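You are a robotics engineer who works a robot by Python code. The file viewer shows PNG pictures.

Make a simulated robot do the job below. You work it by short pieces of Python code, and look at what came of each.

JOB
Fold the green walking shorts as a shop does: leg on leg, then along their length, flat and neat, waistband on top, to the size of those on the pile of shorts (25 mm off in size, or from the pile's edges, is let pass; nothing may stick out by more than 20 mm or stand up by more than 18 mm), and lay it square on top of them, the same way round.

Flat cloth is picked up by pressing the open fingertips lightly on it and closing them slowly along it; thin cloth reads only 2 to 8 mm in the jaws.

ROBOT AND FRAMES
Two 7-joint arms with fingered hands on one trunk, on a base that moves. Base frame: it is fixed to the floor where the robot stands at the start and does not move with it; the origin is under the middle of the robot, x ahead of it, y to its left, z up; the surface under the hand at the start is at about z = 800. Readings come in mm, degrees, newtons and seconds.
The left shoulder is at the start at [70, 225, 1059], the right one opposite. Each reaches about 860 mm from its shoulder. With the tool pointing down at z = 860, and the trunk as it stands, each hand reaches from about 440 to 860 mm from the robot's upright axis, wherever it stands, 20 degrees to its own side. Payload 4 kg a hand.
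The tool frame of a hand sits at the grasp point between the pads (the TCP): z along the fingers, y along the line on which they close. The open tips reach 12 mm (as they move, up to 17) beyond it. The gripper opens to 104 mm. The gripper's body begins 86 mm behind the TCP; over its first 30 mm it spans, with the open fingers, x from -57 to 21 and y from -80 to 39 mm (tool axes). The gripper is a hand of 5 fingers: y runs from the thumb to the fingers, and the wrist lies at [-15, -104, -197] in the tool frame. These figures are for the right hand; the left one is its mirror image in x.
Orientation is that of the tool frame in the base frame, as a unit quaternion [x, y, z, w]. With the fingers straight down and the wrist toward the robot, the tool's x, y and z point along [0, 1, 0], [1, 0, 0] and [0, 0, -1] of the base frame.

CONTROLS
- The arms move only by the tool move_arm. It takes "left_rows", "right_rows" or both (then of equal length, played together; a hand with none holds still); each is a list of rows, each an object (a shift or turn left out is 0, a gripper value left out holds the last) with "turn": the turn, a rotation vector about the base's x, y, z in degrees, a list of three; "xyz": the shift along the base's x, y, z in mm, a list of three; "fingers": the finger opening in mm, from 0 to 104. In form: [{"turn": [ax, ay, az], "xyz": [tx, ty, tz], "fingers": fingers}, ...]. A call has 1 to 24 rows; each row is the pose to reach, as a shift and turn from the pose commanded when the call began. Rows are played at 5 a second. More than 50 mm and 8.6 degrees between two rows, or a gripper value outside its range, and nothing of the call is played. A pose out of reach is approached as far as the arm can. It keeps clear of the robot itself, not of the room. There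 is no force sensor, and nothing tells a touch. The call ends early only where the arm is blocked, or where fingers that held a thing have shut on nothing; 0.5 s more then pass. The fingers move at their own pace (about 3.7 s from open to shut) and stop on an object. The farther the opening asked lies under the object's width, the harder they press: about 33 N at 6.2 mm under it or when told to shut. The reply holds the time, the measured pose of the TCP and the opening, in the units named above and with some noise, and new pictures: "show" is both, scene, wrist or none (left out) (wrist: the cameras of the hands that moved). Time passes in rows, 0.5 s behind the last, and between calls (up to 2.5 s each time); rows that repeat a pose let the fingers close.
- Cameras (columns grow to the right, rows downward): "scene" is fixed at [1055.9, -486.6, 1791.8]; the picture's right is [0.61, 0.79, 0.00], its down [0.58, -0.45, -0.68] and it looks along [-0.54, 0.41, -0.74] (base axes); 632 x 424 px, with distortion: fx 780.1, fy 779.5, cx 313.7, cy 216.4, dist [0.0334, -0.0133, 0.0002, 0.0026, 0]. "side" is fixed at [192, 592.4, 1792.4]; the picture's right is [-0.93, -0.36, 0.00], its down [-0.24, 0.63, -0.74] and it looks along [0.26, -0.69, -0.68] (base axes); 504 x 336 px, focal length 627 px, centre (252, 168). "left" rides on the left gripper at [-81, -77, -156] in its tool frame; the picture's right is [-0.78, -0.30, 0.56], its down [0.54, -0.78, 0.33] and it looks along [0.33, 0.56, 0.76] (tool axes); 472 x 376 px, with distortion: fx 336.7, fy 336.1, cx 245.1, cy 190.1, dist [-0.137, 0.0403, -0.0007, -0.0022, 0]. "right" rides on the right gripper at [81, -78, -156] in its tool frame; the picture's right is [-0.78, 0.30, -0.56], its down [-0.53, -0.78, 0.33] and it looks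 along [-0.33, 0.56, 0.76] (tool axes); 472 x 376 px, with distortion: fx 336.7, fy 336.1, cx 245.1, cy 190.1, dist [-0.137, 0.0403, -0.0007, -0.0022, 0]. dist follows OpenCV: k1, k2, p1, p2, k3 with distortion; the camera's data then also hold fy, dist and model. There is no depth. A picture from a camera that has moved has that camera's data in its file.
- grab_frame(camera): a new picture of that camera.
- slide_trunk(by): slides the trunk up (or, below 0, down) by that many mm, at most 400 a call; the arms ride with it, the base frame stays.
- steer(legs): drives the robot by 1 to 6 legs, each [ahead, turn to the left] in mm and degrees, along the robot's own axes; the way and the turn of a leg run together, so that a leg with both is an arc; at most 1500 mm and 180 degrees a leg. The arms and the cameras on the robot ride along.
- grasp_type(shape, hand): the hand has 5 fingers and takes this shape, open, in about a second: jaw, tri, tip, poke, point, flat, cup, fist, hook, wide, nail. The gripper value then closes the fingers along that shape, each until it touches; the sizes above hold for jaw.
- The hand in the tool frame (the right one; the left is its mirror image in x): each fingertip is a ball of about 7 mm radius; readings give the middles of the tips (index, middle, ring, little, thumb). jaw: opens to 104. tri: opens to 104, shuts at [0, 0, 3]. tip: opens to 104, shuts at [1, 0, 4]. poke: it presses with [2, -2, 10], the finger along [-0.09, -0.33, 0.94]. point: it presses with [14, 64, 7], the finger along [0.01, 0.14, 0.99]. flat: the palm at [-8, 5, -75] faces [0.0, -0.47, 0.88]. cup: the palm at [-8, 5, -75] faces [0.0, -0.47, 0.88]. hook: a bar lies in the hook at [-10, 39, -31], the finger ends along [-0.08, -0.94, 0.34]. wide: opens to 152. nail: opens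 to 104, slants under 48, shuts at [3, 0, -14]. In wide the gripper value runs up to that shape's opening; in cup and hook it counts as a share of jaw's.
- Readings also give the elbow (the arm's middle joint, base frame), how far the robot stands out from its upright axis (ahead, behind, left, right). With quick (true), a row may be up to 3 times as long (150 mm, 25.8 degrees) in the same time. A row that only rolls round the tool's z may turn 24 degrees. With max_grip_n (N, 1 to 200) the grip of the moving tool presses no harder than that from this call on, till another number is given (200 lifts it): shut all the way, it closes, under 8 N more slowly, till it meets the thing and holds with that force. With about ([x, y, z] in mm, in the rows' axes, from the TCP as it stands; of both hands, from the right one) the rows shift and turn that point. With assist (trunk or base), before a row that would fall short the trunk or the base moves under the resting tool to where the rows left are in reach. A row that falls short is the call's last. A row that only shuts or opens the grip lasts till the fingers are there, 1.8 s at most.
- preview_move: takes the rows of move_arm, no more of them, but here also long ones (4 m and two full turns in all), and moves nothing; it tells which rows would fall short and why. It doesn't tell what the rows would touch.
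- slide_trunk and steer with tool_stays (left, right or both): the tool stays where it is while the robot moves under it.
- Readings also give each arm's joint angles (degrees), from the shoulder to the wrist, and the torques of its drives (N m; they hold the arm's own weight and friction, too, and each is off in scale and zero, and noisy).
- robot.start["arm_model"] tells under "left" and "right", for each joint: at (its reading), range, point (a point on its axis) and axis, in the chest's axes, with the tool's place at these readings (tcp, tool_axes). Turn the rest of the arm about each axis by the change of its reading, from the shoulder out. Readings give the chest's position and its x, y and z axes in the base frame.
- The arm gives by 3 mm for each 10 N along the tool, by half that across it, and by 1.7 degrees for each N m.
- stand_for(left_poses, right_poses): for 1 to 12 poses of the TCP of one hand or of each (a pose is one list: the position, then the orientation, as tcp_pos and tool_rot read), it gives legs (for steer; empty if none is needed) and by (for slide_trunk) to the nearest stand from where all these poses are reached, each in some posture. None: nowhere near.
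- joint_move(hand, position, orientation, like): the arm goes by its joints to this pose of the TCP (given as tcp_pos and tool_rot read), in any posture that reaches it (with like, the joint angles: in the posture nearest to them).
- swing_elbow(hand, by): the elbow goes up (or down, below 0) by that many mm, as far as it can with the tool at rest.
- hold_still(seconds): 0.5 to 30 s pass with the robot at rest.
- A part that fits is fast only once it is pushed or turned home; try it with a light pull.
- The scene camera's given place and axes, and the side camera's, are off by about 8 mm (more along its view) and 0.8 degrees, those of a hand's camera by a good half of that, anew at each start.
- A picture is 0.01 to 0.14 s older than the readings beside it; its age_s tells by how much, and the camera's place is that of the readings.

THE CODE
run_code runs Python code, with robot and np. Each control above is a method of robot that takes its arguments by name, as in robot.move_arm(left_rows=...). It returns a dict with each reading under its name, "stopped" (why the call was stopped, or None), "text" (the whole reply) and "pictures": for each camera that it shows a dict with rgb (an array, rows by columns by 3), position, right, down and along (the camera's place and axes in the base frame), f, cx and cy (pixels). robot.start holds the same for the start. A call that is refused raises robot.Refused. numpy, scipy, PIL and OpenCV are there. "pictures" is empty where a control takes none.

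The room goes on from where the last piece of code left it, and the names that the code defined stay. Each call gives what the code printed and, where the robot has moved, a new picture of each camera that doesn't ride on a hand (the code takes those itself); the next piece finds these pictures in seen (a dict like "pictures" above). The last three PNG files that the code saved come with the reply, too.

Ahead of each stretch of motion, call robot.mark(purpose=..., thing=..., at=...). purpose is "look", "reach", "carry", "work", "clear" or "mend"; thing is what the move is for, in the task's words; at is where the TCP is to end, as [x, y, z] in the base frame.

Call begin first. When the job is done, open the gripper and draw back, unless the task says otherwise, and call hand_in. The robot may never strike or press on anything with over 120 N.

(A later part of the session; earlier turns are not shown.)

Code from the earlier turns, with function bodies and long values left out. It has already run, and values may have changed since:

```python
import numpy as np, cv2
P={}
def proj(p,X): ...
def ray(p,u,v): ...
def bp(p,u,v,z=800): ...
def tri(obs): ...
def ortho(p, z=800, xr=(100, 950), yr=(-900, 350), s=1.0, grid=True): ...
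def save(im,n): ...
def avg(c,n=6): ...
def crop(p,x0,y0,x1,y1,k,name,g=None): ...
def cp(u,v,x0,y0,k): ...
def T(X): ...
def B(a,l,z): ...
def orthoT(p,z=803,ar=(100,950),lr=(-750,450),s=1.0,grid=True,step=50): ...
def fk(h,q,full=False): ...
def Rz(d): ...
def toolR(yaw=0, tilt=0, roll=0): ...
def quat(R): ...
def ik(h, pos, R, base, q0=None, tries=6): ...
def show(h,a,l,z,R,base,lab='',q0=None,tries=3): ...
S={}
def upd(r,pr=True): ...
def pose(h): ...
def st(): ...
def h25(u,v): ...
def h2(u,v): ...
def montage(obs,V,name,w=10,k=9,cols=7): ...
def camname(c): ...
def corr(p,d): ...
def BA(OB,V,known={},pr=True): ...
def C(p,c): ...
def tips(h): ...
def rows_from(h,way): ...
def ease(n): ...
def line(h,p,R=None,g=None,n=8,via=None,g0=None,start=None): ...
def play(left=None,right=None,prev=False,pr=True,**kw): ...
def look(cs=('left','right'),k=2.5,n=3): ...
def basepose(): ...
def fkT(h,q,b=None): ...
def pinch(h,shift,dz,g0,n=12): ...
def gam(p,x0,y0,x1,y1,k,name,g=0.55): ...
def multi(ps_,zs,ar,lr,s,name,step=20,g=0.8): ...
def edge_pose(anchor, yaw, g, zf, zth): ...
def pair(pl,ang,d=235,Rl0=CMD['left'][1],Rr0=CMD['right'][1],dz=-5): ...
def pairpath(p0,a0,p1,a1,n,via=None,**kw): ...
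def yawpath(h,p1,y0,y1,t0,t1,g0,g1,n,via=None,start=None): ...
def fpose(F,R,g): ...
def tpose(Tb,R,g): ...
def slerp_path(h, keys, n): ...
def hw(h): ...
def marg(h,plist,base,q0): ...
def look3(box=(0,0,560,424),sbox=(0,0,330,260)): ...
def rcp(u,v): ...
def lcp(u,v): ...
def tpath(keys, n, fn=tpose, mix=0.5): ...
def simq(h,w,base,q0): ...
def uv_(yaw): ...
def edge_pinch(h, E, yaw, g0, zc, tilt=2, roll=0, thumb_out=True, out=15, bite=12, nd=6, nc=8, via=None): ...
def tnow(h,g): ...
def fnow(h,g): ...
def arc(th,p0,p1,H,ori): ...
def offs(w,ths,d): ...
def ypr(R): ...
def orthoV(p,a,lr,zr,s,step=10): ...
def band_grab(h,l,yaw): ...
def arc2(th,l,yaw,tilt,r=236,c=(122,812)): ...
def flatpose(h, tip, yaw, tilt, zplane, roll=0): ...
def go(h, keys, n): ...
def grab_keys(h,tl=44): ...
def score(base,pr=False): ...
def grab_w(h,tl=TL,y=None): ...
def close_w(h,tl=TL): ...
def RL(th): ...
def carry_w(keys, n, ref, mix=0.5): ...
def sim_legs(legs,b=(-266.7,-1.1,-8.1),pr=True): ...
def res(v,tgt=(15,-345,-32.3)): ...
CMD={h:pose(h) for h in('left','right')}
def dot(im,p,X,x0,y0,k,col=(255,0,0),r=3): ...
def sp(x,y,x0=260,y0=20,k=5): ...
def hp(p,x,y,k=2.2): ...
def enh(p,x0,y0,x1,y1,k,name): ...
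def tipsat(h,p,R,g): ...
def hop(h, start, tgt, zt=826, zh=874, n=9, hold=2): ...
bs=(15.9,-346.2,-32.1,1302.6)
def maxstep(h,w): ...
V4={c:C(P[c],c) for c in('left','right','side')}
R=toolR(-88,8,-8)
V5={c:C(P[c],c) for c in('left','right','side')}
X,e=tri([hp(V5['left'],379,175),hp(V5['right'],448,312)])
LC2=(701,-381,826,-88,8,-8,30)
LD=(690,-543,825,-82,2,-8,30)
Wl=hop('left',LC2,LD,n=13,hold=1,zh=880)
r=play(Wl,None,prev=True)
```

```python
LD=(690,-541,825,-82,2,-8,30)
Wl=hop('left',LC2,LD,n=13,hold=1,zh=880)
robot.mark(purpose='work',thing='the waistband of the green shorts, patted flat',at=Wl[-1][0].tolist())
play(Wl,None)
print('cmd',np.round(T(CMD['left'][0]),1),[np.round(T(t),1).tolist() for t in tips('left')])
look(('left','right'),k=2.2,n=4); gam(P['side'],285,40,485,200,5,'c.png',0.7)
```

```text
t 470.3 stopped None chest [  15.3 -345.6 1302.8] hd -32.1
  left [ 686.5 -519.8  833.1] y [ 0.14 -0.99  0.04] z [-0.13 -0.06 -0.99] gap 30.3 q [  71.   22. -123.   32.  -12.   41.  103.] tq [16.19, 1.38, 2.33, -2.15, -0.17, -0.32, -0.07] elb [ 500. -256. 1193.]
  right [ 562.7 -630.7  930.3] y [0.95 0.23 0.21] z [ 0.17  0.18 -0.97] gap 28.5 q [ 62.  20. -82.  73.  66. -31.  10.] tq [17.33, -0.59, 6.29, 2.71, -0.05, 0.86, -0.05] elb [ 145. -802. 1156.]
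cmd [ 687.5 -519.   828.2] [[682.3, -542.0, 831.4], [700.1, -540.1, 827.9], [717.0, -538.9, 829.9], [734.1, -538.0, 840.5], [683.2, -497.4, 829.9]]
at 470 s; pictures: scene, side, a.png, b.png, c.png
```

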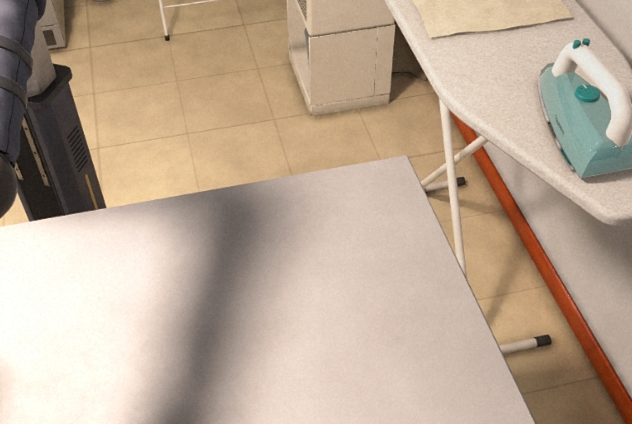

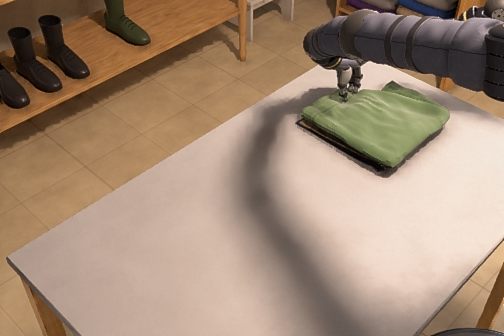

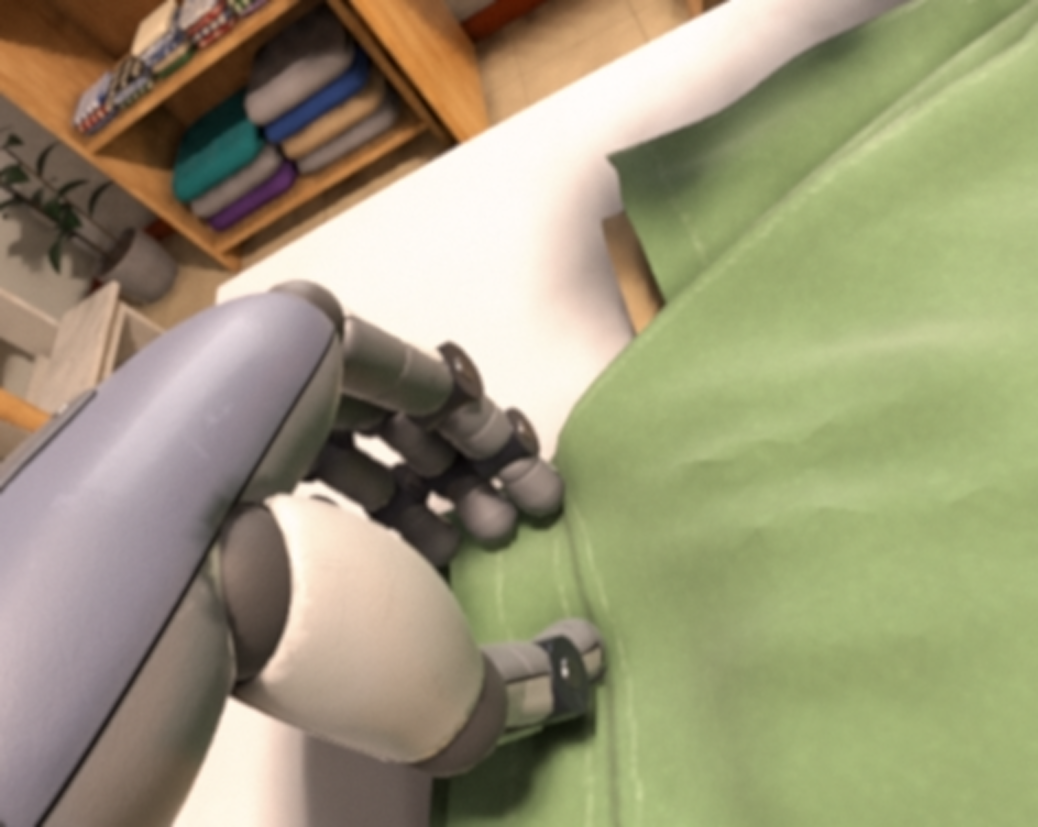

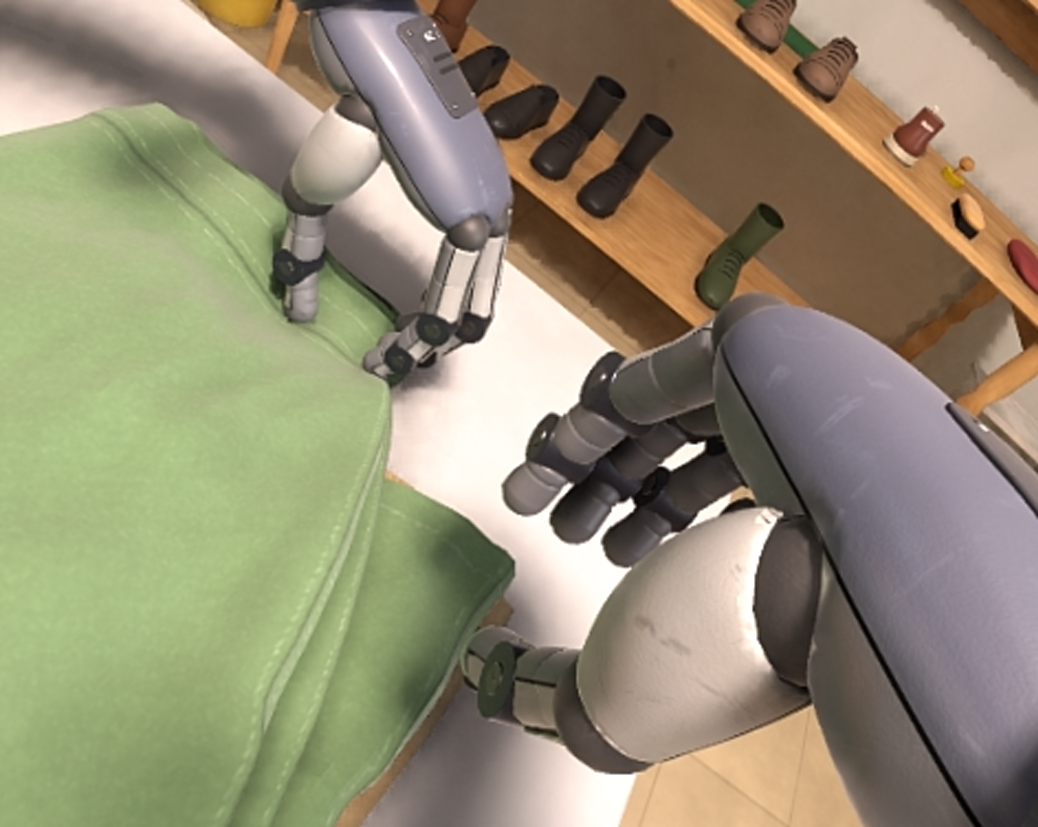

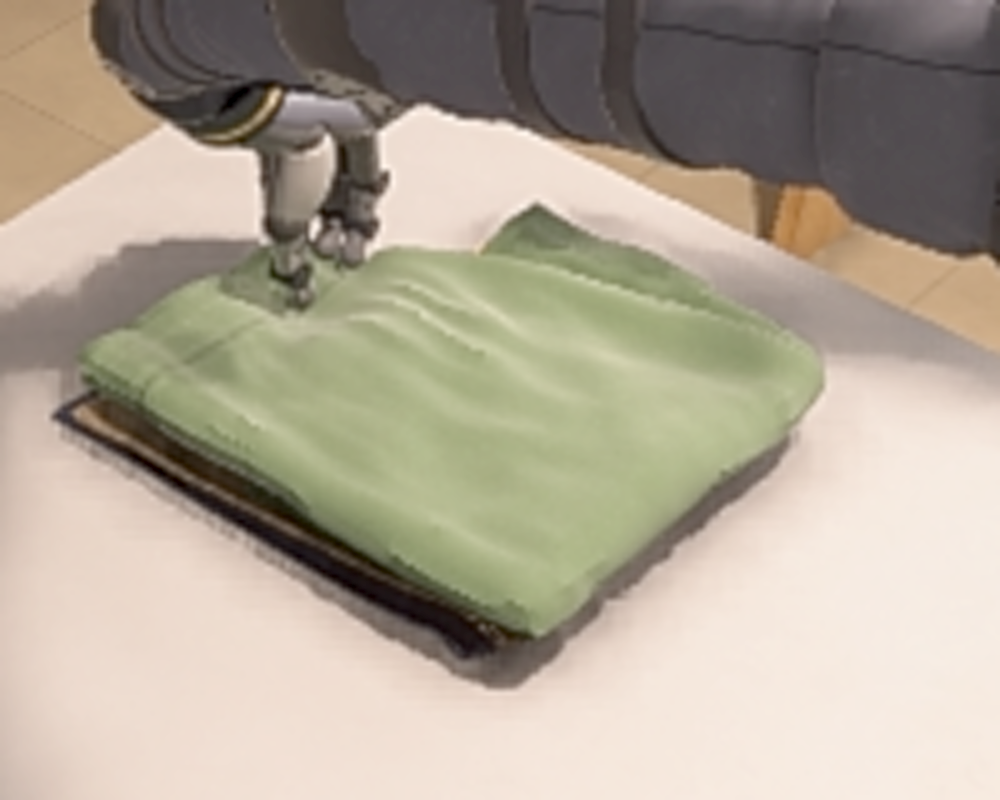

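```python
st()
V6={c:C(P[c],c) for c in('left','right','side')}
print([np.round(T(V6[c]['position'])).tolist() for c in V6])
for nm,uv in(('top edge near ring',(450,580)),('top edge mid',(448,800)),('low edge mid',(431,800))):
    print(nm,[np.round(T(bp(*hp(V6['left'],*uv),z))).tolist() for z in(820,826,832)])
print('low edge R cam',[np.round(T(bp(*hp(V6['right'],396,312),z))).tolist() for z in(820,826,832)])
print('tan hem',[np.round(T(bp(*hp(V6['left'],602,220),z))).tolist() for z in(815,820)])
multi([V6['side']],[820,835],(410,760),(-690,-320),2.0,'a.png',10)
gam(P['left'],170,220,300,376,7,'b.png',0.5); gam(P['right'],120,90,220,190,9,'c.png',0.5)
```

```text
t 470.3 stopped None chest [  15.3 -345.6 1302.8] hd -32.1
  left [ 686.5 -519.8  833.1] y [ 0.14 -0.99  0.04] z [-0.13 -0.06 -0.99] gap 30.3 q [  71.   22. -123.   32.  -12.   41.  103.] tq [16.19, 1.38, 2.33, -2.15, -0.17, -0.32, -0.07] elb [ 500. -256. 1193.]
  right [ 562.7 -630.7  930.3] y [0.95 0.23 0.21] z [ 0.17  0.18 -0.97] gap 28.5 q [ 62.  20. -82.  73.  66. -31.  10.] tq [17.33, -0.59, 6.29, 2.71, -0.05, 0.86, -0.05] elb [ 145. -802. 1156.]
[[617.0, -448.0, 992.0], [445.0, -599.0, 1078.0], [-55.0, 621.0, 1792.0]]
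top edge near ring [[722.0, -531.0, 820.0], [718.0, -528.0, 826.0], [714.0, -525.0, 832.0]]
top edge mid [[729.0, -472.0, 820.0], [725.0, -471.0, 826.0], [721.0, -471.0, 832.0]]
low edge mid [[734.0, -473.0, 820.0], [730.0, -472.0, 826.0], [726.0, -471.0, 832.0]]
low edge R cam [[729.0, -528.0, 820.0], [722.0, -529.0, 826.0], [716.0, -531.0, 832.0]]
tan hem [[650.0, -642.0, 815.0], [649.0, -636.0, 820.0]]
at 470 s; pictures: a.png, b.png, c.png
```

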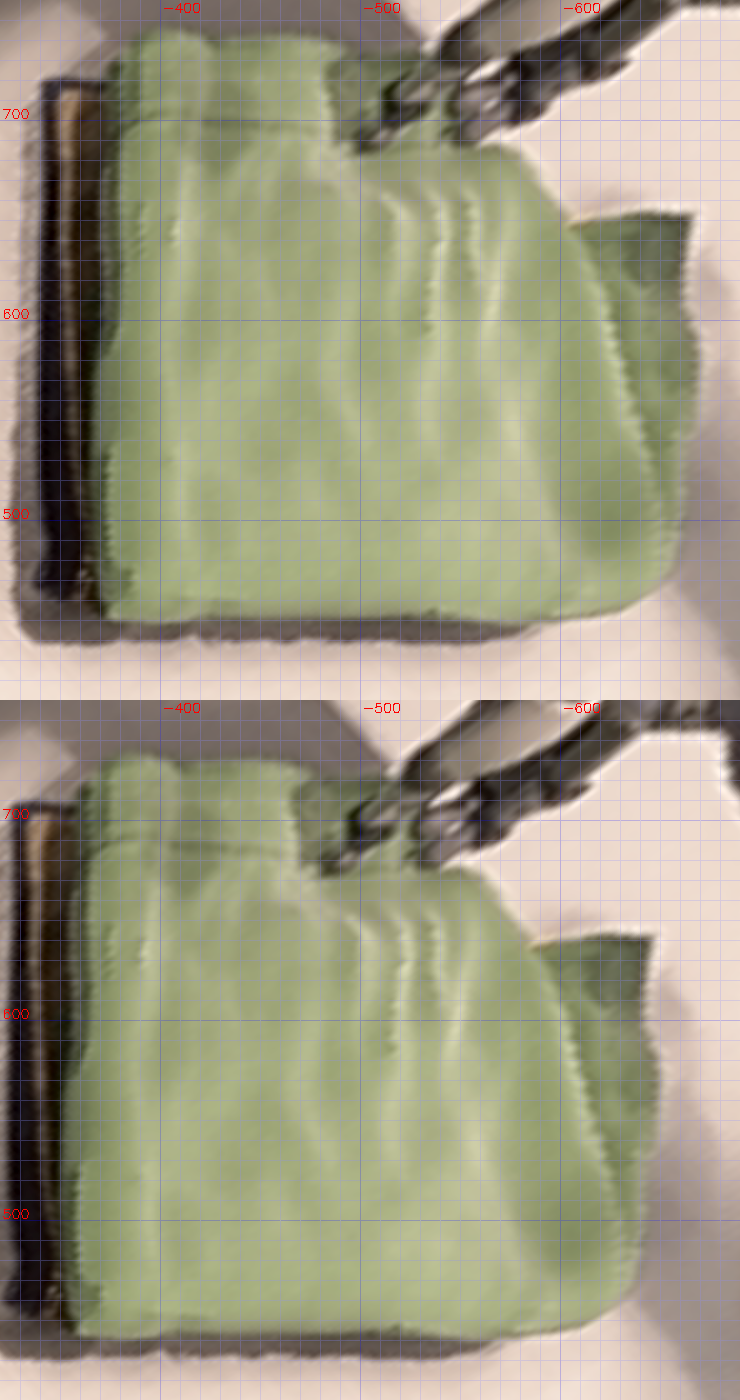

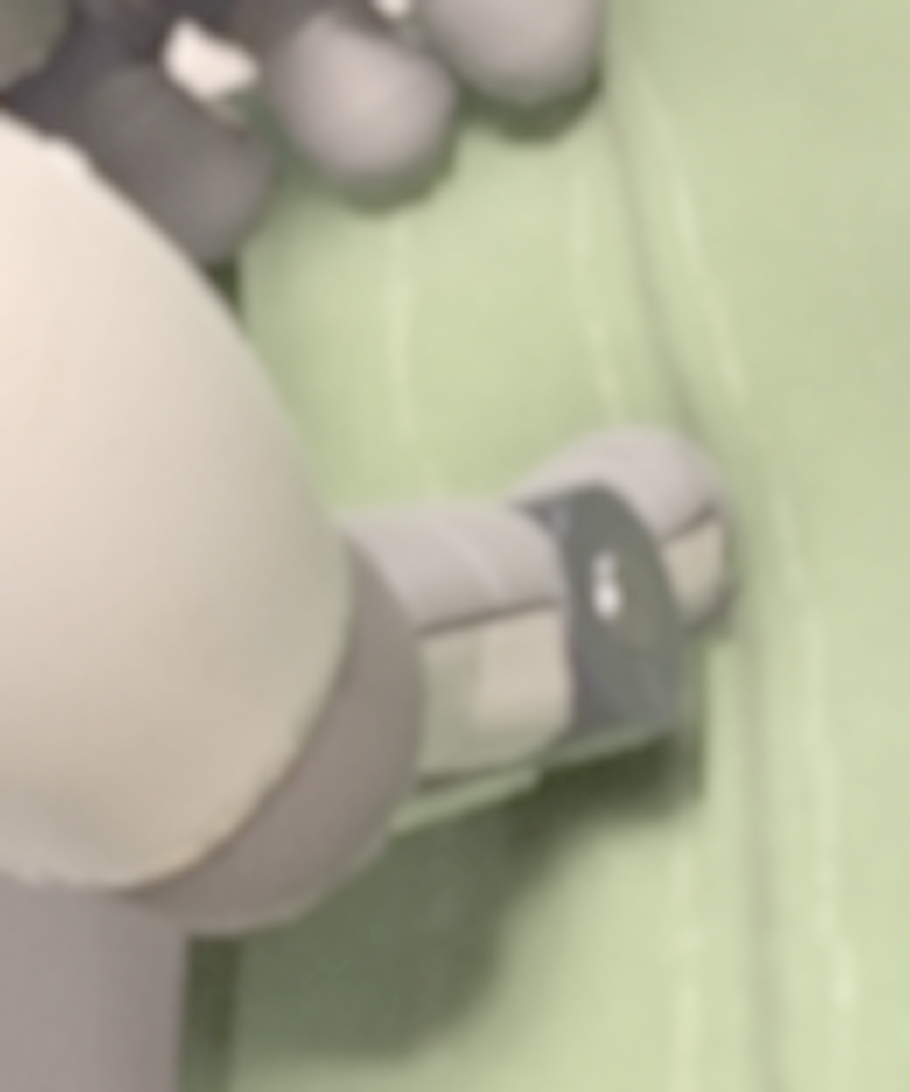

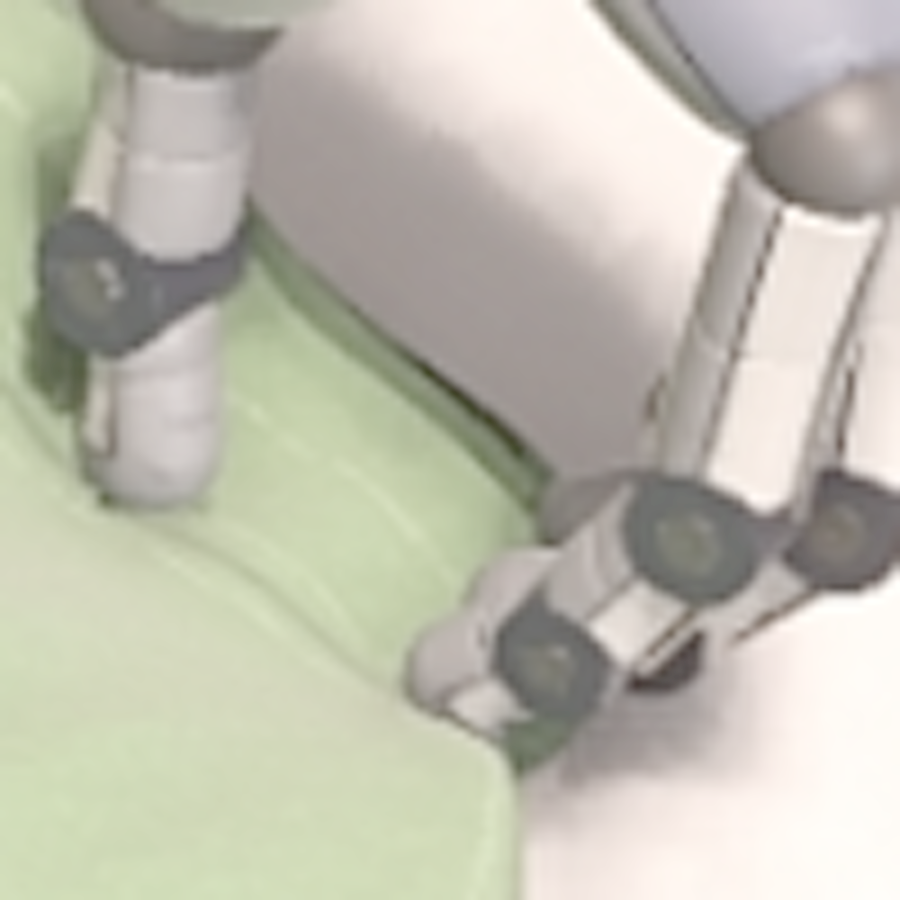

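```python
PL=(429,-396,827,-3,20,-8,14); PR=(429,-587,827,3,20,8,14)
kl=[LD,(688,-539,868,-80,3,-8,30),(640,-490,900,-62,8,-8,26),(520,-420,900,-28,15,-8,18),(440,-398,872,-5,20,-8,14),(430,-396,850,-3,20,-8,14),PL]
kr=[(585,-625,930,14,12,8,30),(540,-615,922,11,14,8,24),(480,-600,900,7,17,8,17),(438,-589,872,3,20,8,14),(430,-587,850,3,20,8,14),PR]
Wl=tpath(kl,20,fn=fpose,mix=0.6); Wr=tpath(kr,20,fn=fpose,mix=0.6)
print(maxstep('left',Wl),maxstep('right',Wr))
def cams(a,b): return round(float(np.linalg.norm(a[0]+a[1]@np.array([-81,-77,-156])-b[0]-b[1]@np.array([81,-78,-156]))))
print([cams(a,b) for a,b in zip(Wl,Wr)],[round(float(np.linalg.norm(a[0]-b[0]))) for a,b in zip(Wl,Wr)])
print(tipsat('left',*Wl[-1]),tipsat('right',*Wr[-1]))
r=play(Wl,Wr,prev=True)
simq('left',Wl,bs,S['left_joint angles'])
```

```text
(np.float64(24.158189662794953), np.float64(6.486669784980653)) (np.float64(12.123499488764947), np.float64(1.457895584308027))
[248, 247, 247, 244, 237, 229, 221, 211, 201, 191, 179, 166, 152, 136, 119, 106, 97, 93, 91, 90] [190, 187, 187, 188, 188, 190, 191, 192, 193, 194, 195, 195, 195, 194, 193, 193, 193, 194, 194, 194]
[[428.4, -401.9, 827.8], [430.1, -385.1, 825.6], [431.3, -368.8, 827.5], [430.7, -352.2, 837.4], [401.5, -394.4, 818.0]] [[428.4, -581.1, 827.8], [430.1, -597.9, 825.6], [431.3, -614.2, 827.5], [430.7, -630.8, 837.4], [401.5, -588.6, 818.0]]
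every row is in reach
left fingertips at the last pose, as now bent (base frame): [[242.0, -540.0, 831.0], [251.0, -526.0, 829.0], [258.0, -510.0, 830.0], [265.0, -495.0, 840.0], [208.0, -517.0, 816.0]]
right fingertips at the last pose, as now bent (base frame): [[174.0, -705.0, 830.0], [169.0, -722.0, 830.0], [162.0, -737.0, 831.0], [156.0, -753.0, 841.0], [132.0, -697.0, 816.0]]
left 2 [ 64.  34. -85.  50. -63.  42. 130.] 0.0
left 5 [  92.   43. -136.   84.    4.    3.  102.] 0.0
left 8 [ 38.  59. -68. 106.  29. -32.  51.] 0.0
left 11 [  8.  54. -44. 122.  -0. -51.  69.] 0.0
left 14 [-13.  35. -35. 128. -29. -67.  74.] 0.0
left 17 [-21.  23. -37. 123. -50. -70.  82.] 0.0
at 470 s; pictures: scene, side
```

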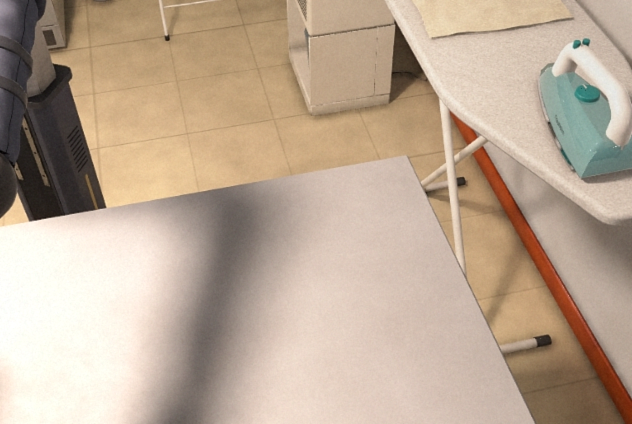

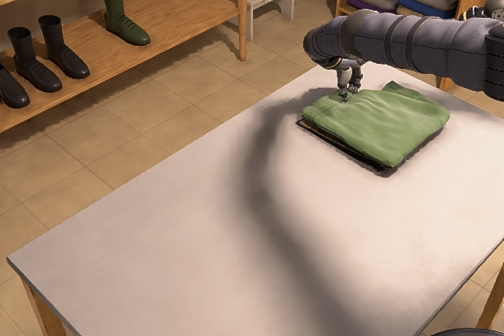

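```python
robot.mark(purpose='reach',thing='the fold of the green shorts, to bring them to size',at=Wr[-1][0].tolist())
play(Wl,Wr)
for h in('left','right'): print('cmd',np.round(T(CMD[h][0]),1),[np.round(T(t),1).tolist() for t in tips(h)])
look(('left','right'),k=2.2,n=4); gam(P['side'],285,40,485,200,5,'c.png',0.7)
```

```text
t 475.0 stopped None chest [  16.  -346.1 1302.8] hd -32.1
  left [ 412.8 -394.9  826.9] y [ 0.94 -0.05  0.34] z [ 0.33 -0.16 -0.93] gap 14.1 q [  43.   36. -116.  117.  -19. -105.  135.] tq [9.78, 2.54, 3.75, 4.54, -0.73, -0.52, 0.0] elb [ 446. -135. 1096.]
  right [ 413.8 -588.7  826.2] y [0.94 0.05 0.34] z [ 0.33  0.16 -0.93] gap 12.6 q [ 23.  31. -66.  98.   3. -28.  46.] tq [10.04, 2.23, 3.65, 6.03, -0.36, 0.82, 0.03] elb [ -22. -770. 1038.]
cmd [ 414.5 -394.7  825.9] [[426.3, -402.3, 829.0], [428.3, -385.3, 826.3], [430.5, -369.3, 829.1], [429.1, -351.0, 838.7], [398.2, -393.9, 818.6]]
cmd [ 414.5 -588.3  825.9] [[427.4, -581.2, 827.0], [429.3, -598.6, 826.1], [430.2, -614.5, 828.0], [429.5, -631.9, 837.8], [400.8, -589.0, 817.6]]
at 475 s; pictures: scene, side, a.png, b.png, c.png
```

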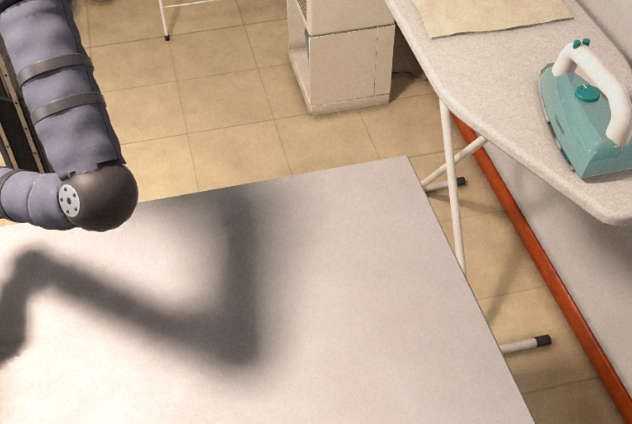

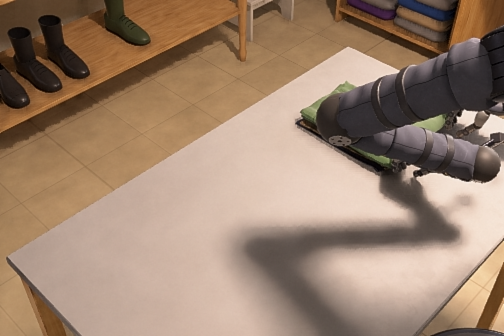

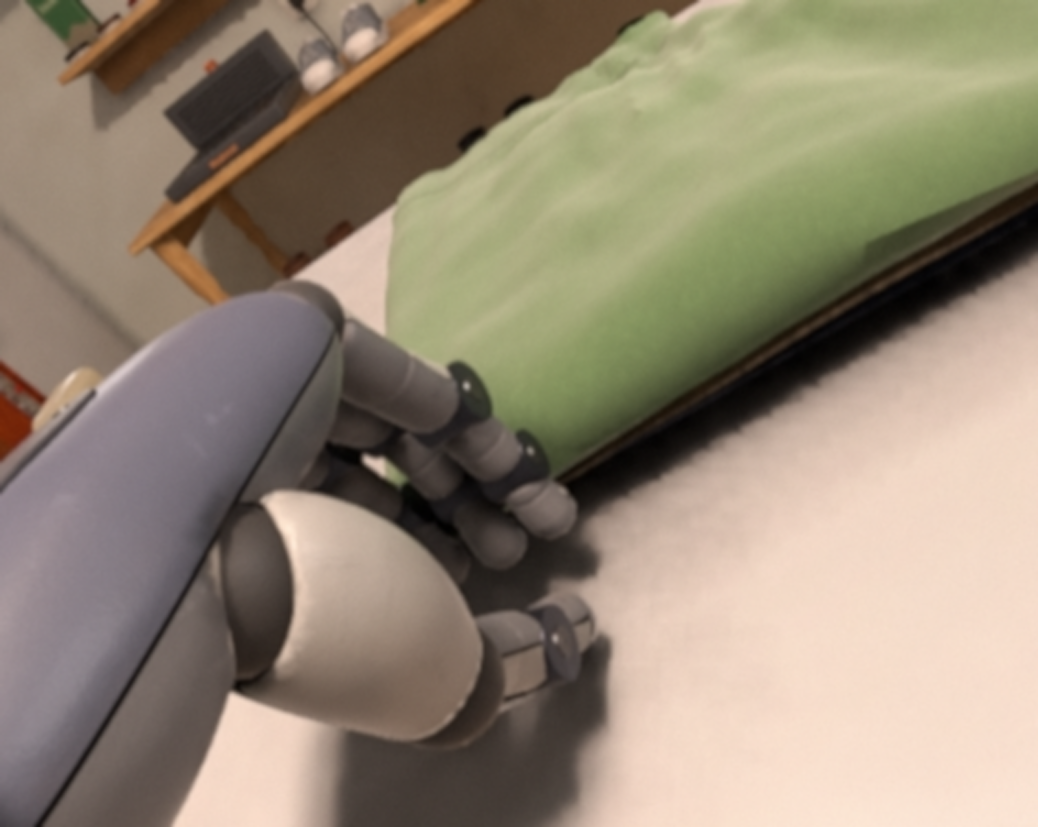

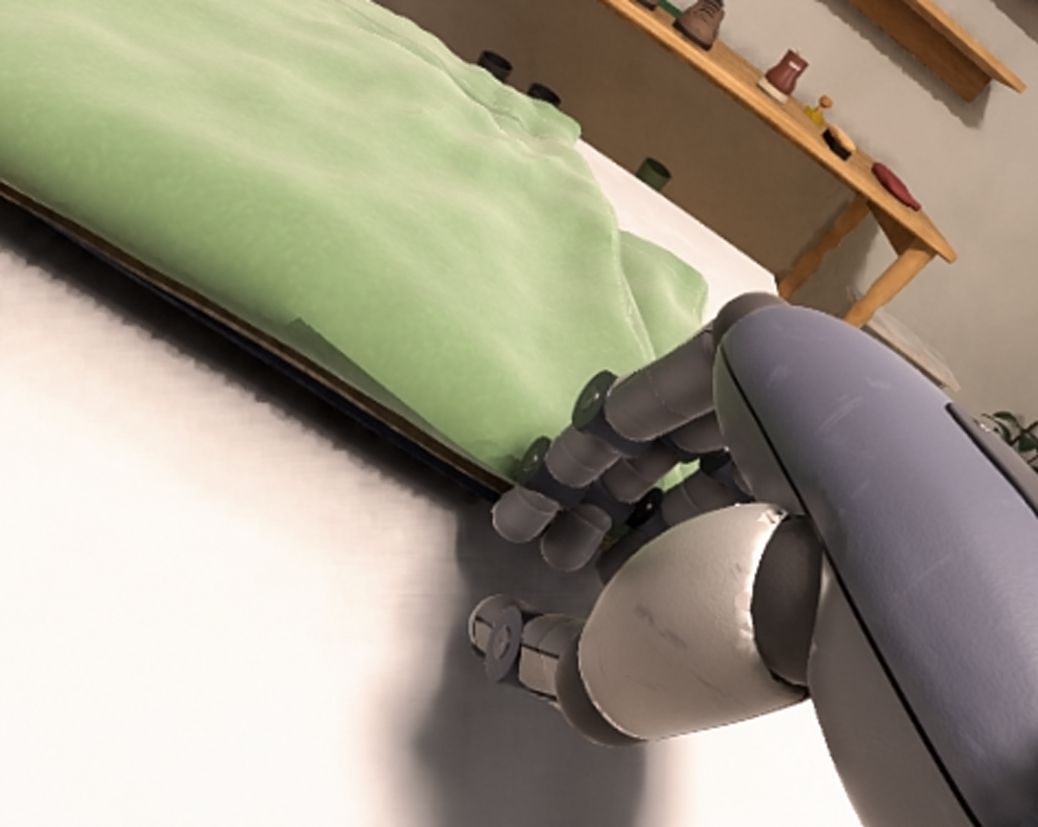

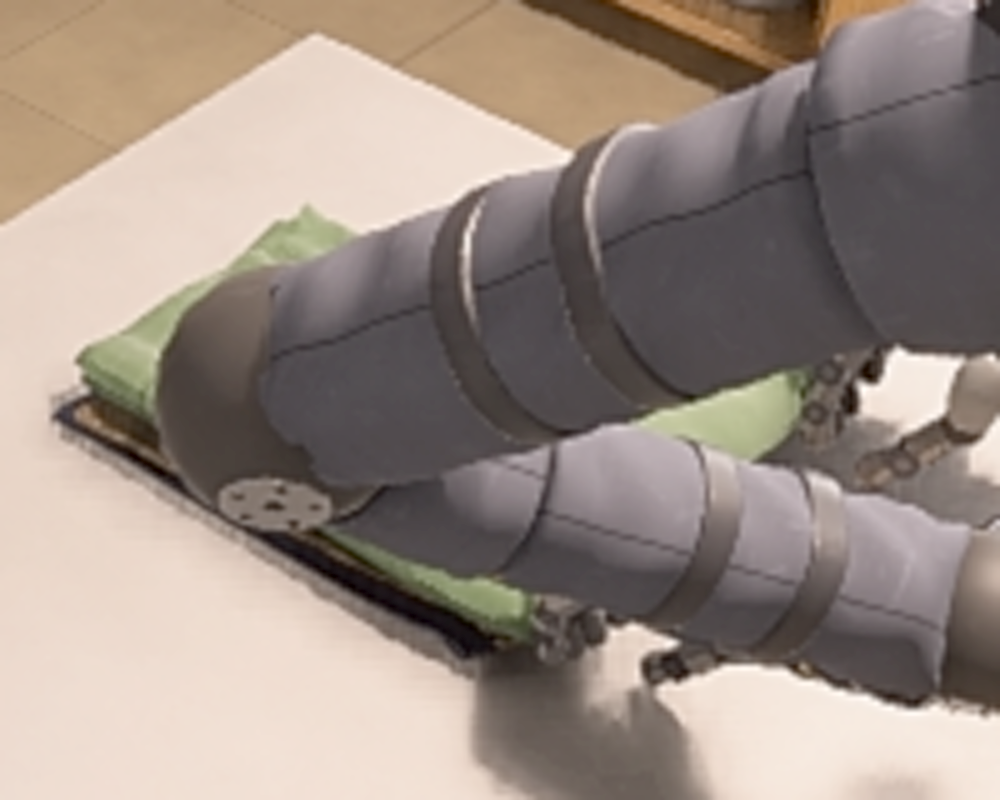

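```python
V7={c:C(P[c],c) for c in('left','right','side')}
print([np.round(T(V7[c]['position'])).tolist() for c in V7])
im=np.vstack([np.hstack([orthoV(p,a,(-620,-380),(795,870),3.2,5) for p in(V7['left'],V7['right'])]) for a in(445,455,470)]); save(im,'a.png')
im=np.vstack([np.hstack([orthoV(p,a,(-670,-330),(815,880),2.2,10) for p in(V7['left'],V7['right'])]) for a in(550,630,720)]); save(im,'b.png')
X,e=tri([hp(V7['left'],866,243),hp(V7['right'],288,324)]); print('shadow corner on fold',np.round(T(X),1),e)
X,e=tri([hp(V7['right'],581,128),sp(307,205,285,40,5)]); print('band R',np.round(T(X),1),e)
```

```text
[[285.0, -447.0, 953.0], [285.0, -537.0, 958.0], [-55.0, 621.0, 1792.0]]
shadow corner on fold [ 437.2 -505.9  839. ] [2.1113499452978464, 2.1113499452979916]
band R [ 722.6 -549.7  842.5] [0.15425453194246316, 0.15425453194231023]
at 475 s; pictures: a.png, b.png
```

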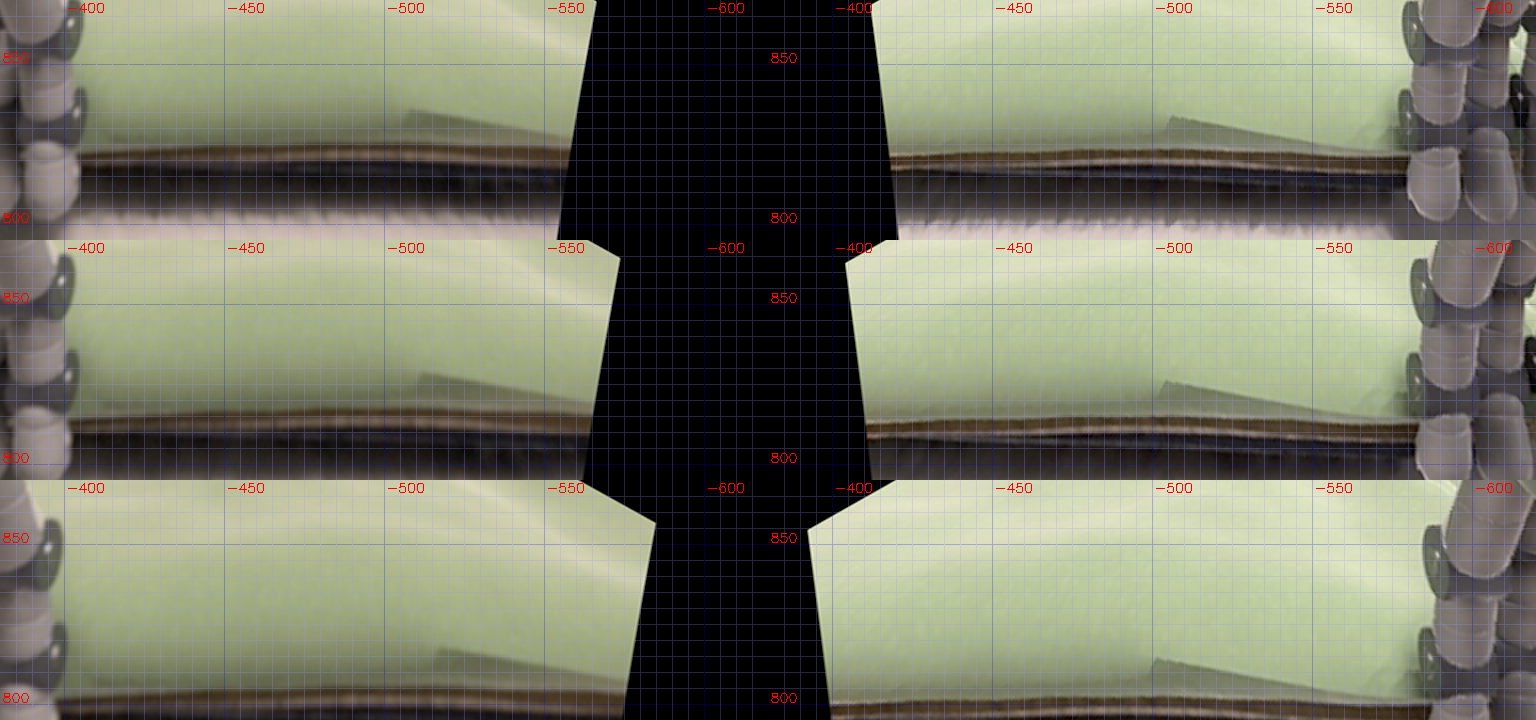

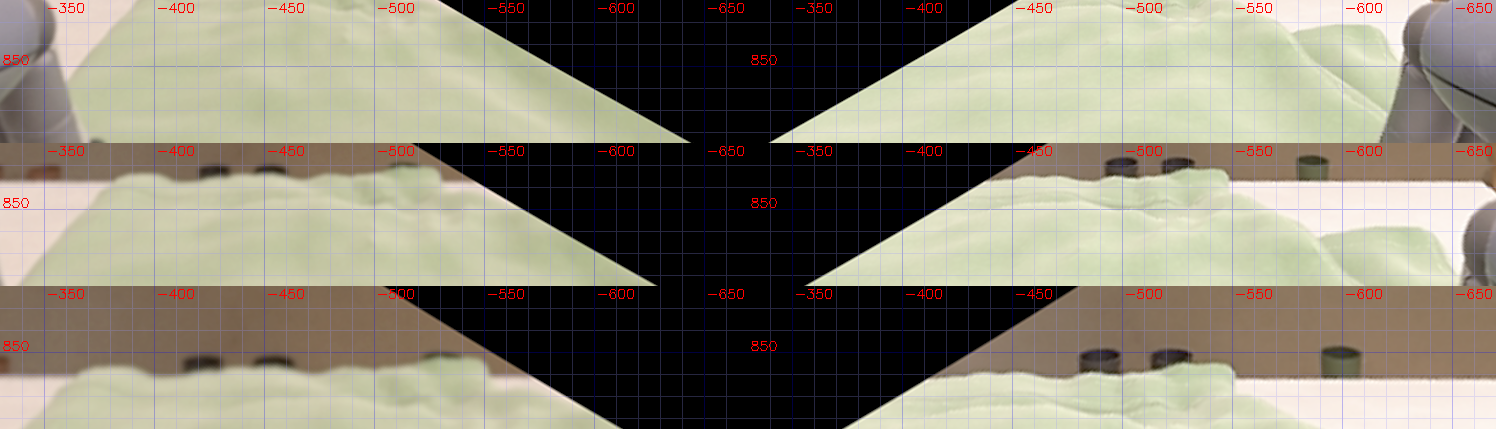

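```python
def seg(h,k0,k1,n,mix=0.5): return tpath([k0,k1],n,fn=fpose,mix=mix)
PL2=(451,-396,827,-3,20,-8,14); PR2=(450,-587,827,3,20,8,14)
Wl=seg('left',PL,PL2,7); Wr=seg('right',PR,PR2,7)
r=play(Wl,Wr,prev=True)
if 'every row' in r['text']:
    robot.mark(purpose='work',thing='the green shorts, brought to the size of the pile',at=Wr[-1][0].tolist())
    play(Wl,Wr)
    for h in('left','right'): print('cmd',np.round(T(CMD[h][0]),1),[np.round(T(t),1).tolist() for t in tips(h)])
    look(('left','right'),k=2.2,n=3); gam(P['side'],285,40,485,200,5,'c.png',0.7)
```

```text
every row is in reach
left fingertips at the last pose, as now bent (base frame): [[256.0, -546.0, 828.0], [265.0, -531.0, 826.0], [272.0, -517.0, 828.0], [278.0, -500.0, 838.0], [234.0, -528.0, 818.0]]
right fingertips at the last pose, as now bent (base frame): [[186.0, -711.0, 828.0], [181.0, -727.0, 826.0], [176.0, -743.0, 828.0], [168.0, -758.0, 838.0], [158.0, -707.0, 819.0]]
t 477.2 stopped None chest [  15.6 -346.  1302.8] hd -32.1
  left [ 435.4 -395.2  826.6] y [ 0.94 -0.05  0.34] z [ 0.33 -0.16 -0.93] gap 14.1 q [  45.   39. -115.  116.  -18. -101.  135.] tq [9.45, 2.14, 4.29, 3.55, -0.74, -0.53, 0.02] elb [ 452. -128. 1106.]
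  right [ 434.7 -588.8  826.9] y [0.94 0.05 0.34] z [ 0.33  0.16 -0.93] gap 12.6 q [ 26.  29. -67.  95.   5. -28.  45.] tq [10.64, 1.4, 4.4, 5.16, -0.42, 0.8, 0.0] elb [  -3. -767. 1038.]
cmd [ 436.5 -394.7  825.9] [[448.9, -402.6, 828.7], [450.9, -385.5, 826.0], [453.1, -369.6, 828.8], [451.6, -351.3, 838.5], [422.2, -394.9, 818.7]]
cmd [ 435.5 -588.3  825.9] [[448.3, -581.2, 827.7], [450.2, -598.6, 826.8], [451.8, -616.0, 828.8], [450.4, -632.0, 838.5], [421.7, -589.0, 818.3]]
at 477 s; pictures: scene, side, a.png, b.png, c.png
```

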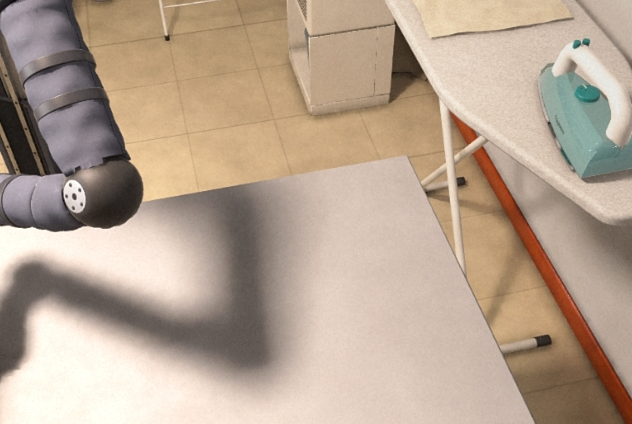

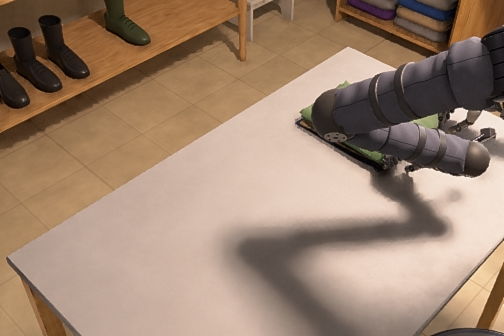

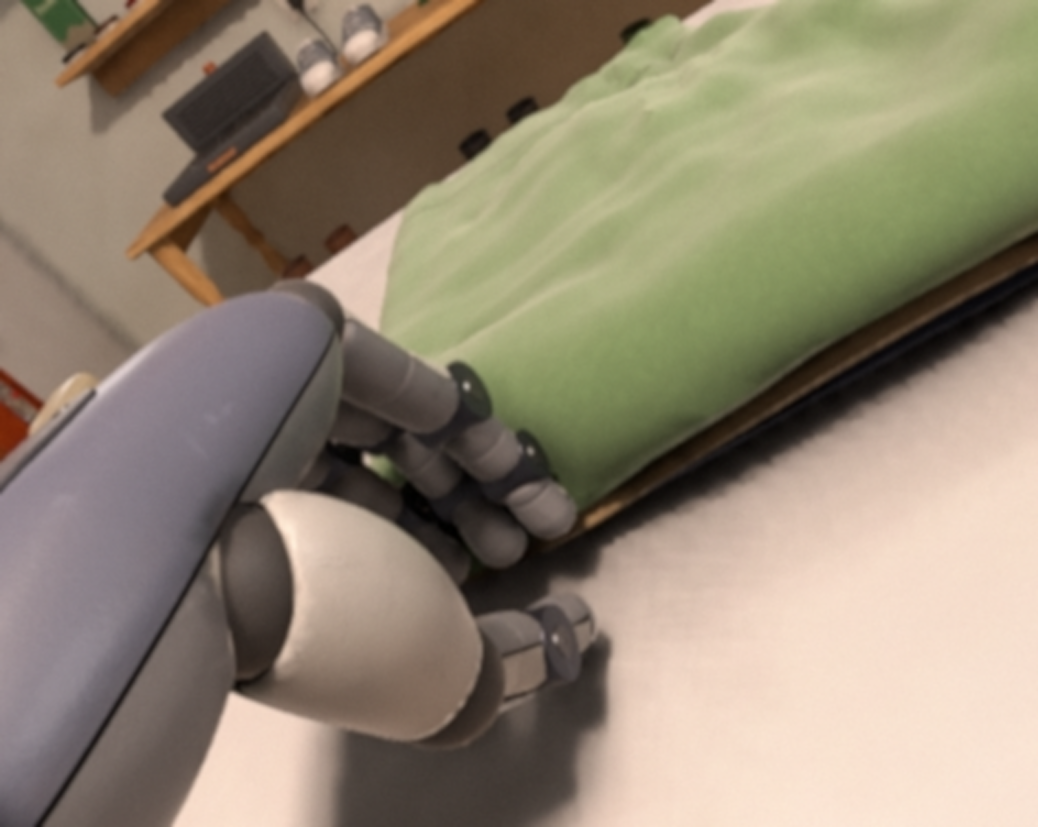

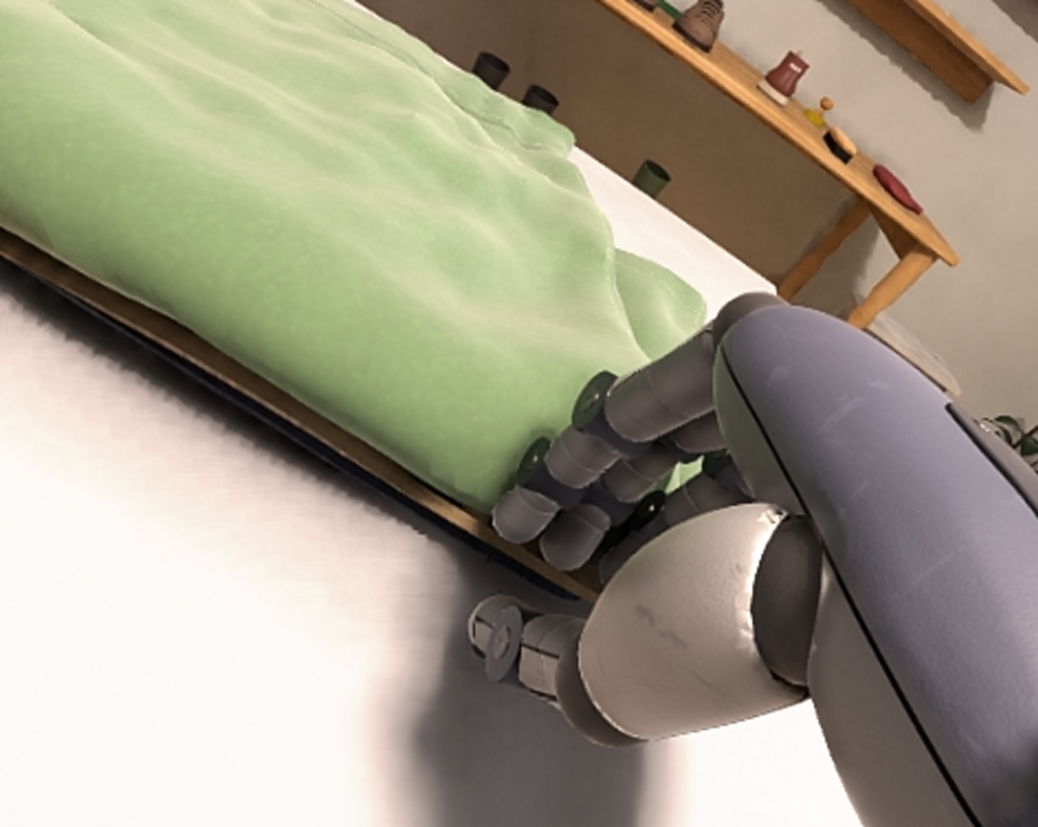

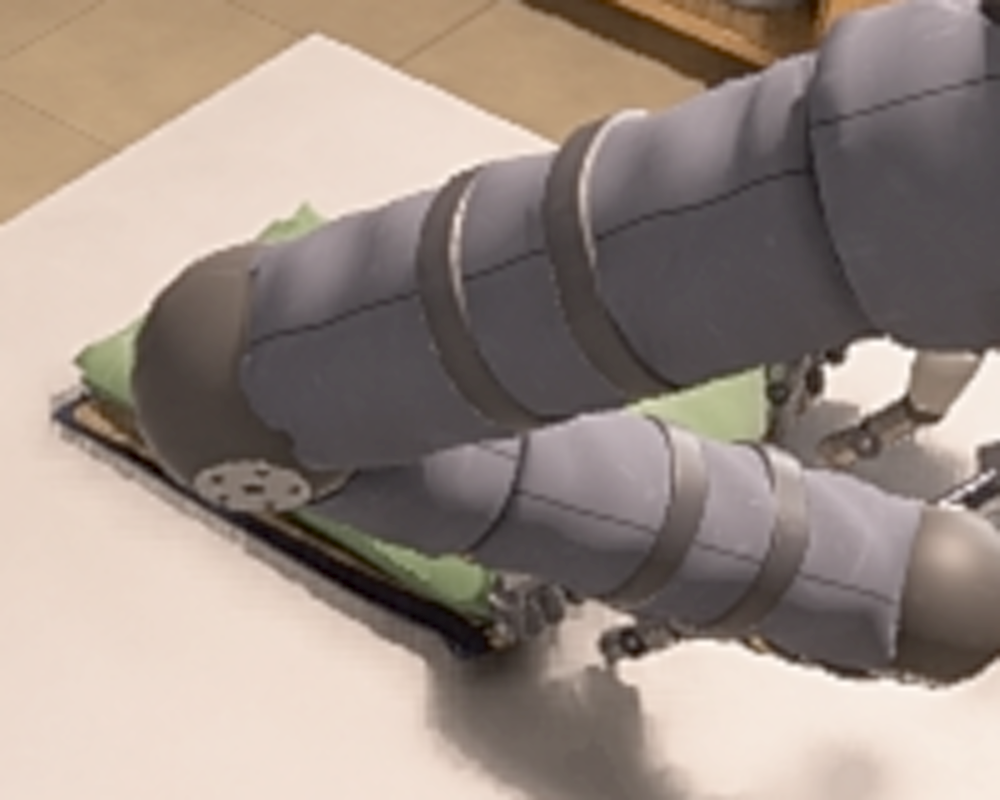

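```python
for c in('left','right'): P[c]=avg(c,10)
V8={c:C(P[c],c) for c in('left','right','side')}
def sweep(pa,pb,ar,lr,zs,s=1.0,s1=1.6,s2=7,win=9):
    sc_=[]
    def hpf(p,z):
        im=orthoT(p,z,ar,lr,s,False).astype(np.float32); m=((im[...,1]>im[...,0]+8)&(im[...,1]>im[...,2]+15)).astype(np.float32)
        m=cv2.erode(m,np.ones((5,5))); g=np.log(im.sum(2)+10)
        def bl(sg): return cv2.GaussianBlur(g*m,(0,0),sg)/(cv2.GaussianBlur(m,(0,0),sg)+1e-3)
        return (bl(s1)-bl(s2))*m,m
    for z in zs:
        a,ma=hpf(pa,z); b,mb=hpf(pb,z); m=ma*mb; a*=m; b*=m
        G=lambda x:cv2.GaussianBlur(x,(0,0),win)
        sc_.append(np.where(G(m)>0.6,G(a*b)/np.sqrt(G(a*a)*G(b*b)+1e-12),-1))
    sc_=np.array(sc_); return np.array(zs)[sc_.argmax(0)],sc_.max(0)
def table(H,Q,ar,lr,s,step=20,th=0.45):
    ls=list(range(lr[1]-10,lr[0],-step)); print('     '+' '.join('%4d'%l for l in ls))
    for a in range(ar[1]-10,ar[0],-10 if ar[1]-ar[0]<200 else -20):
        print('%4d '%a+' '.join(('%4d'%H[int((ar[1]-a)*s),int((lr[1]-l)*s)] if Q[int((ar[1]-a)*s),int((lr[1]-l)*s)]>th else '   .') for l in ls))
ar,lr=(440,730),(-650,-350)
H,Q=sweep(V8['left'],V8['right'],ar,lr,list(range(820,876,2)),1.0,1.2,5,9); table(H,Q,ar,lr,1.0)
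```

```text
-360 -380 -400 -420 -440 -460 -480 -500 -520 -540 -560 -580 -600 -620 -640
 720    .    .    .    .    .    .    .    .    .    .    .    .    .    .    .
 700    .    .    .    .    .    .    .    .    .    .    .    .    .    .    .
 680    .    .    .    .    .    .    .    .    .    .    .    .    .    .    .
 660    .    .    .    .    .    .    .    .    .    .    .    .    .    .    .
 640    .    .    .    .    .    .    .    .    .    .    .    .    .    .    .
 620    .    .    .    .    .    .    .    .    .    .    .    .    .    .    .
 600    .    .    .    .    .    .    .    .    .    .    .    .    .    .    .
 580    .    .    .    .    .    .    .    .    .    .    .    .    .    .    .
 560    .    .    .    .    .    .    .    .    .    .    .    .    .    .    .
 540    .    .    .    .    .    .    .    .    .    .    .    .    .    .    .
 520    .    .    .  822  822    .    .    .  820    .    .    .    .    .    .
 500    .    .    .  834  834  834    .    .  832    .    .    .    .    .    .
 480    .    .    .  846  846  846    .    .    .    .    .    .    .    .    .
 460    .    .    .    .  836  850  846  844  844  844    .    .    .    .    .
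at 477 s; pictures: none, as the robot has not moved
```

```python
QL=(475,-396,832,-5,11,-8,38); QR=(475,-586,832,5,11,8,38)
kl=[PL2,(443,-396,840,-3,19,-8,18),(446,-396,866,-4,16,-8,26),(464,-396,877,-5,12,-8,34),(475,-396,862,-5,11,-8,38),QL]
kr=[PR2,(442,-587,840,3,19,8,18),(445,-587,866,4,16,8,26),(464,-586,877,5,12,8,34),(475,-586,862,5,11,8,38),QR]
Wl=tpath(kl,12,fn=fpose,mix=0.6); Wr=tpath(kr,12,fn=fpose,mix=0.6)
QL2=(460,-396,831.5,-5,11,-8,38); QR2=(460,-586,831.5,5,11,8,38)
Wl+=[Wl[-1]]+seg('left',QL,QL2,6); Wr+=[Wr[-1]]+seg('right',QR,QR2,6)
print(maxstep('left',Wl),maxstep('right',Wr),min(cams(a,b) for a,b in zip(Wl,Wr)))
r=play(Wl,Wr,prev=True)
if 'every row' in r['text']:
    play(Wl,Wr)
    for h in('left','right'): print('cmd',np.round(T(CMD[h][0]),1),[np.round(T(t),1).tolist() for t in tips(h)])
    look(('left','right'),k=2.2,n=4); gam(P['side'],285,40,485,200,5,'c.png',0.7)
```

```text
(np.float64(10.669534716750288), np.float64(2.351180972072291)) (np.float64(10.615772945023858), np.float64(2.2713714074337026)) 90
every row is in reach
left fingertips at the last pose, as now bent (base frame): [[254.0, -544.0, 830.0], [263.0, -529.0, 828.0], [271.0, -515.0, 830.0], [279.0, -500.0, 840.0], [232.0, -525.0, 825.0]]
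right fingertips at the last pose, as now bent (base frame): [[184.0, -710.0, 830.0], [180.0, -727.0, 829.0], [175.0, -743.0, 830.0], [170.0, -758.0, 840.0], [155.0, -707.0, 825.0]]
t 481.7 stopped None chest [  15.8 -345.9 1302.8] hd -32.1
  left [ 434.  -393.6  831.7] y [ 0.98 -0.09  0.2 ] z [ 0.18 -0.15 -0.97] gap 37.7 q [  48.   44. -112.  121.  -10.  -93.  132.] tq [8.07, 2.21, 3.28, 4.0, -0.18, -0.07, -0.03] elb [ 462. -108. 1127.]
  right [ 433.6 -589.3  831.4] y [0.98 0.09 0.2 ] z [ 0.18  0.15 -0.97] gap 35.1 q [ 35.  29. -74.  95.  20. -36.  41.] tq [10.92, 1.53, 3.11, 4.27, -0.1, 0.2, 0.02] elb [  30. -789. 1063.]
cmd [ 433.9 -393.2  830.4] [[459.1, -402.8, 833.9], [462.0, -385.8, 831.6], [463.1, -369.0, 833.5], [464.7, -352.1, 843.0], [409.3, -391.6, 822.9]]
cmd [ 433.9 -588.8  830.4] [[460.3, -579.6, 833.0], [460.5, -597.7, 830.3], [463.0, -613.3, 833.4], [463.1, -630.9, 843.4], [407.4, -590.7, 822.7]]
at 482 s; pictures: scene, side, a.png, b.png, c.png
```

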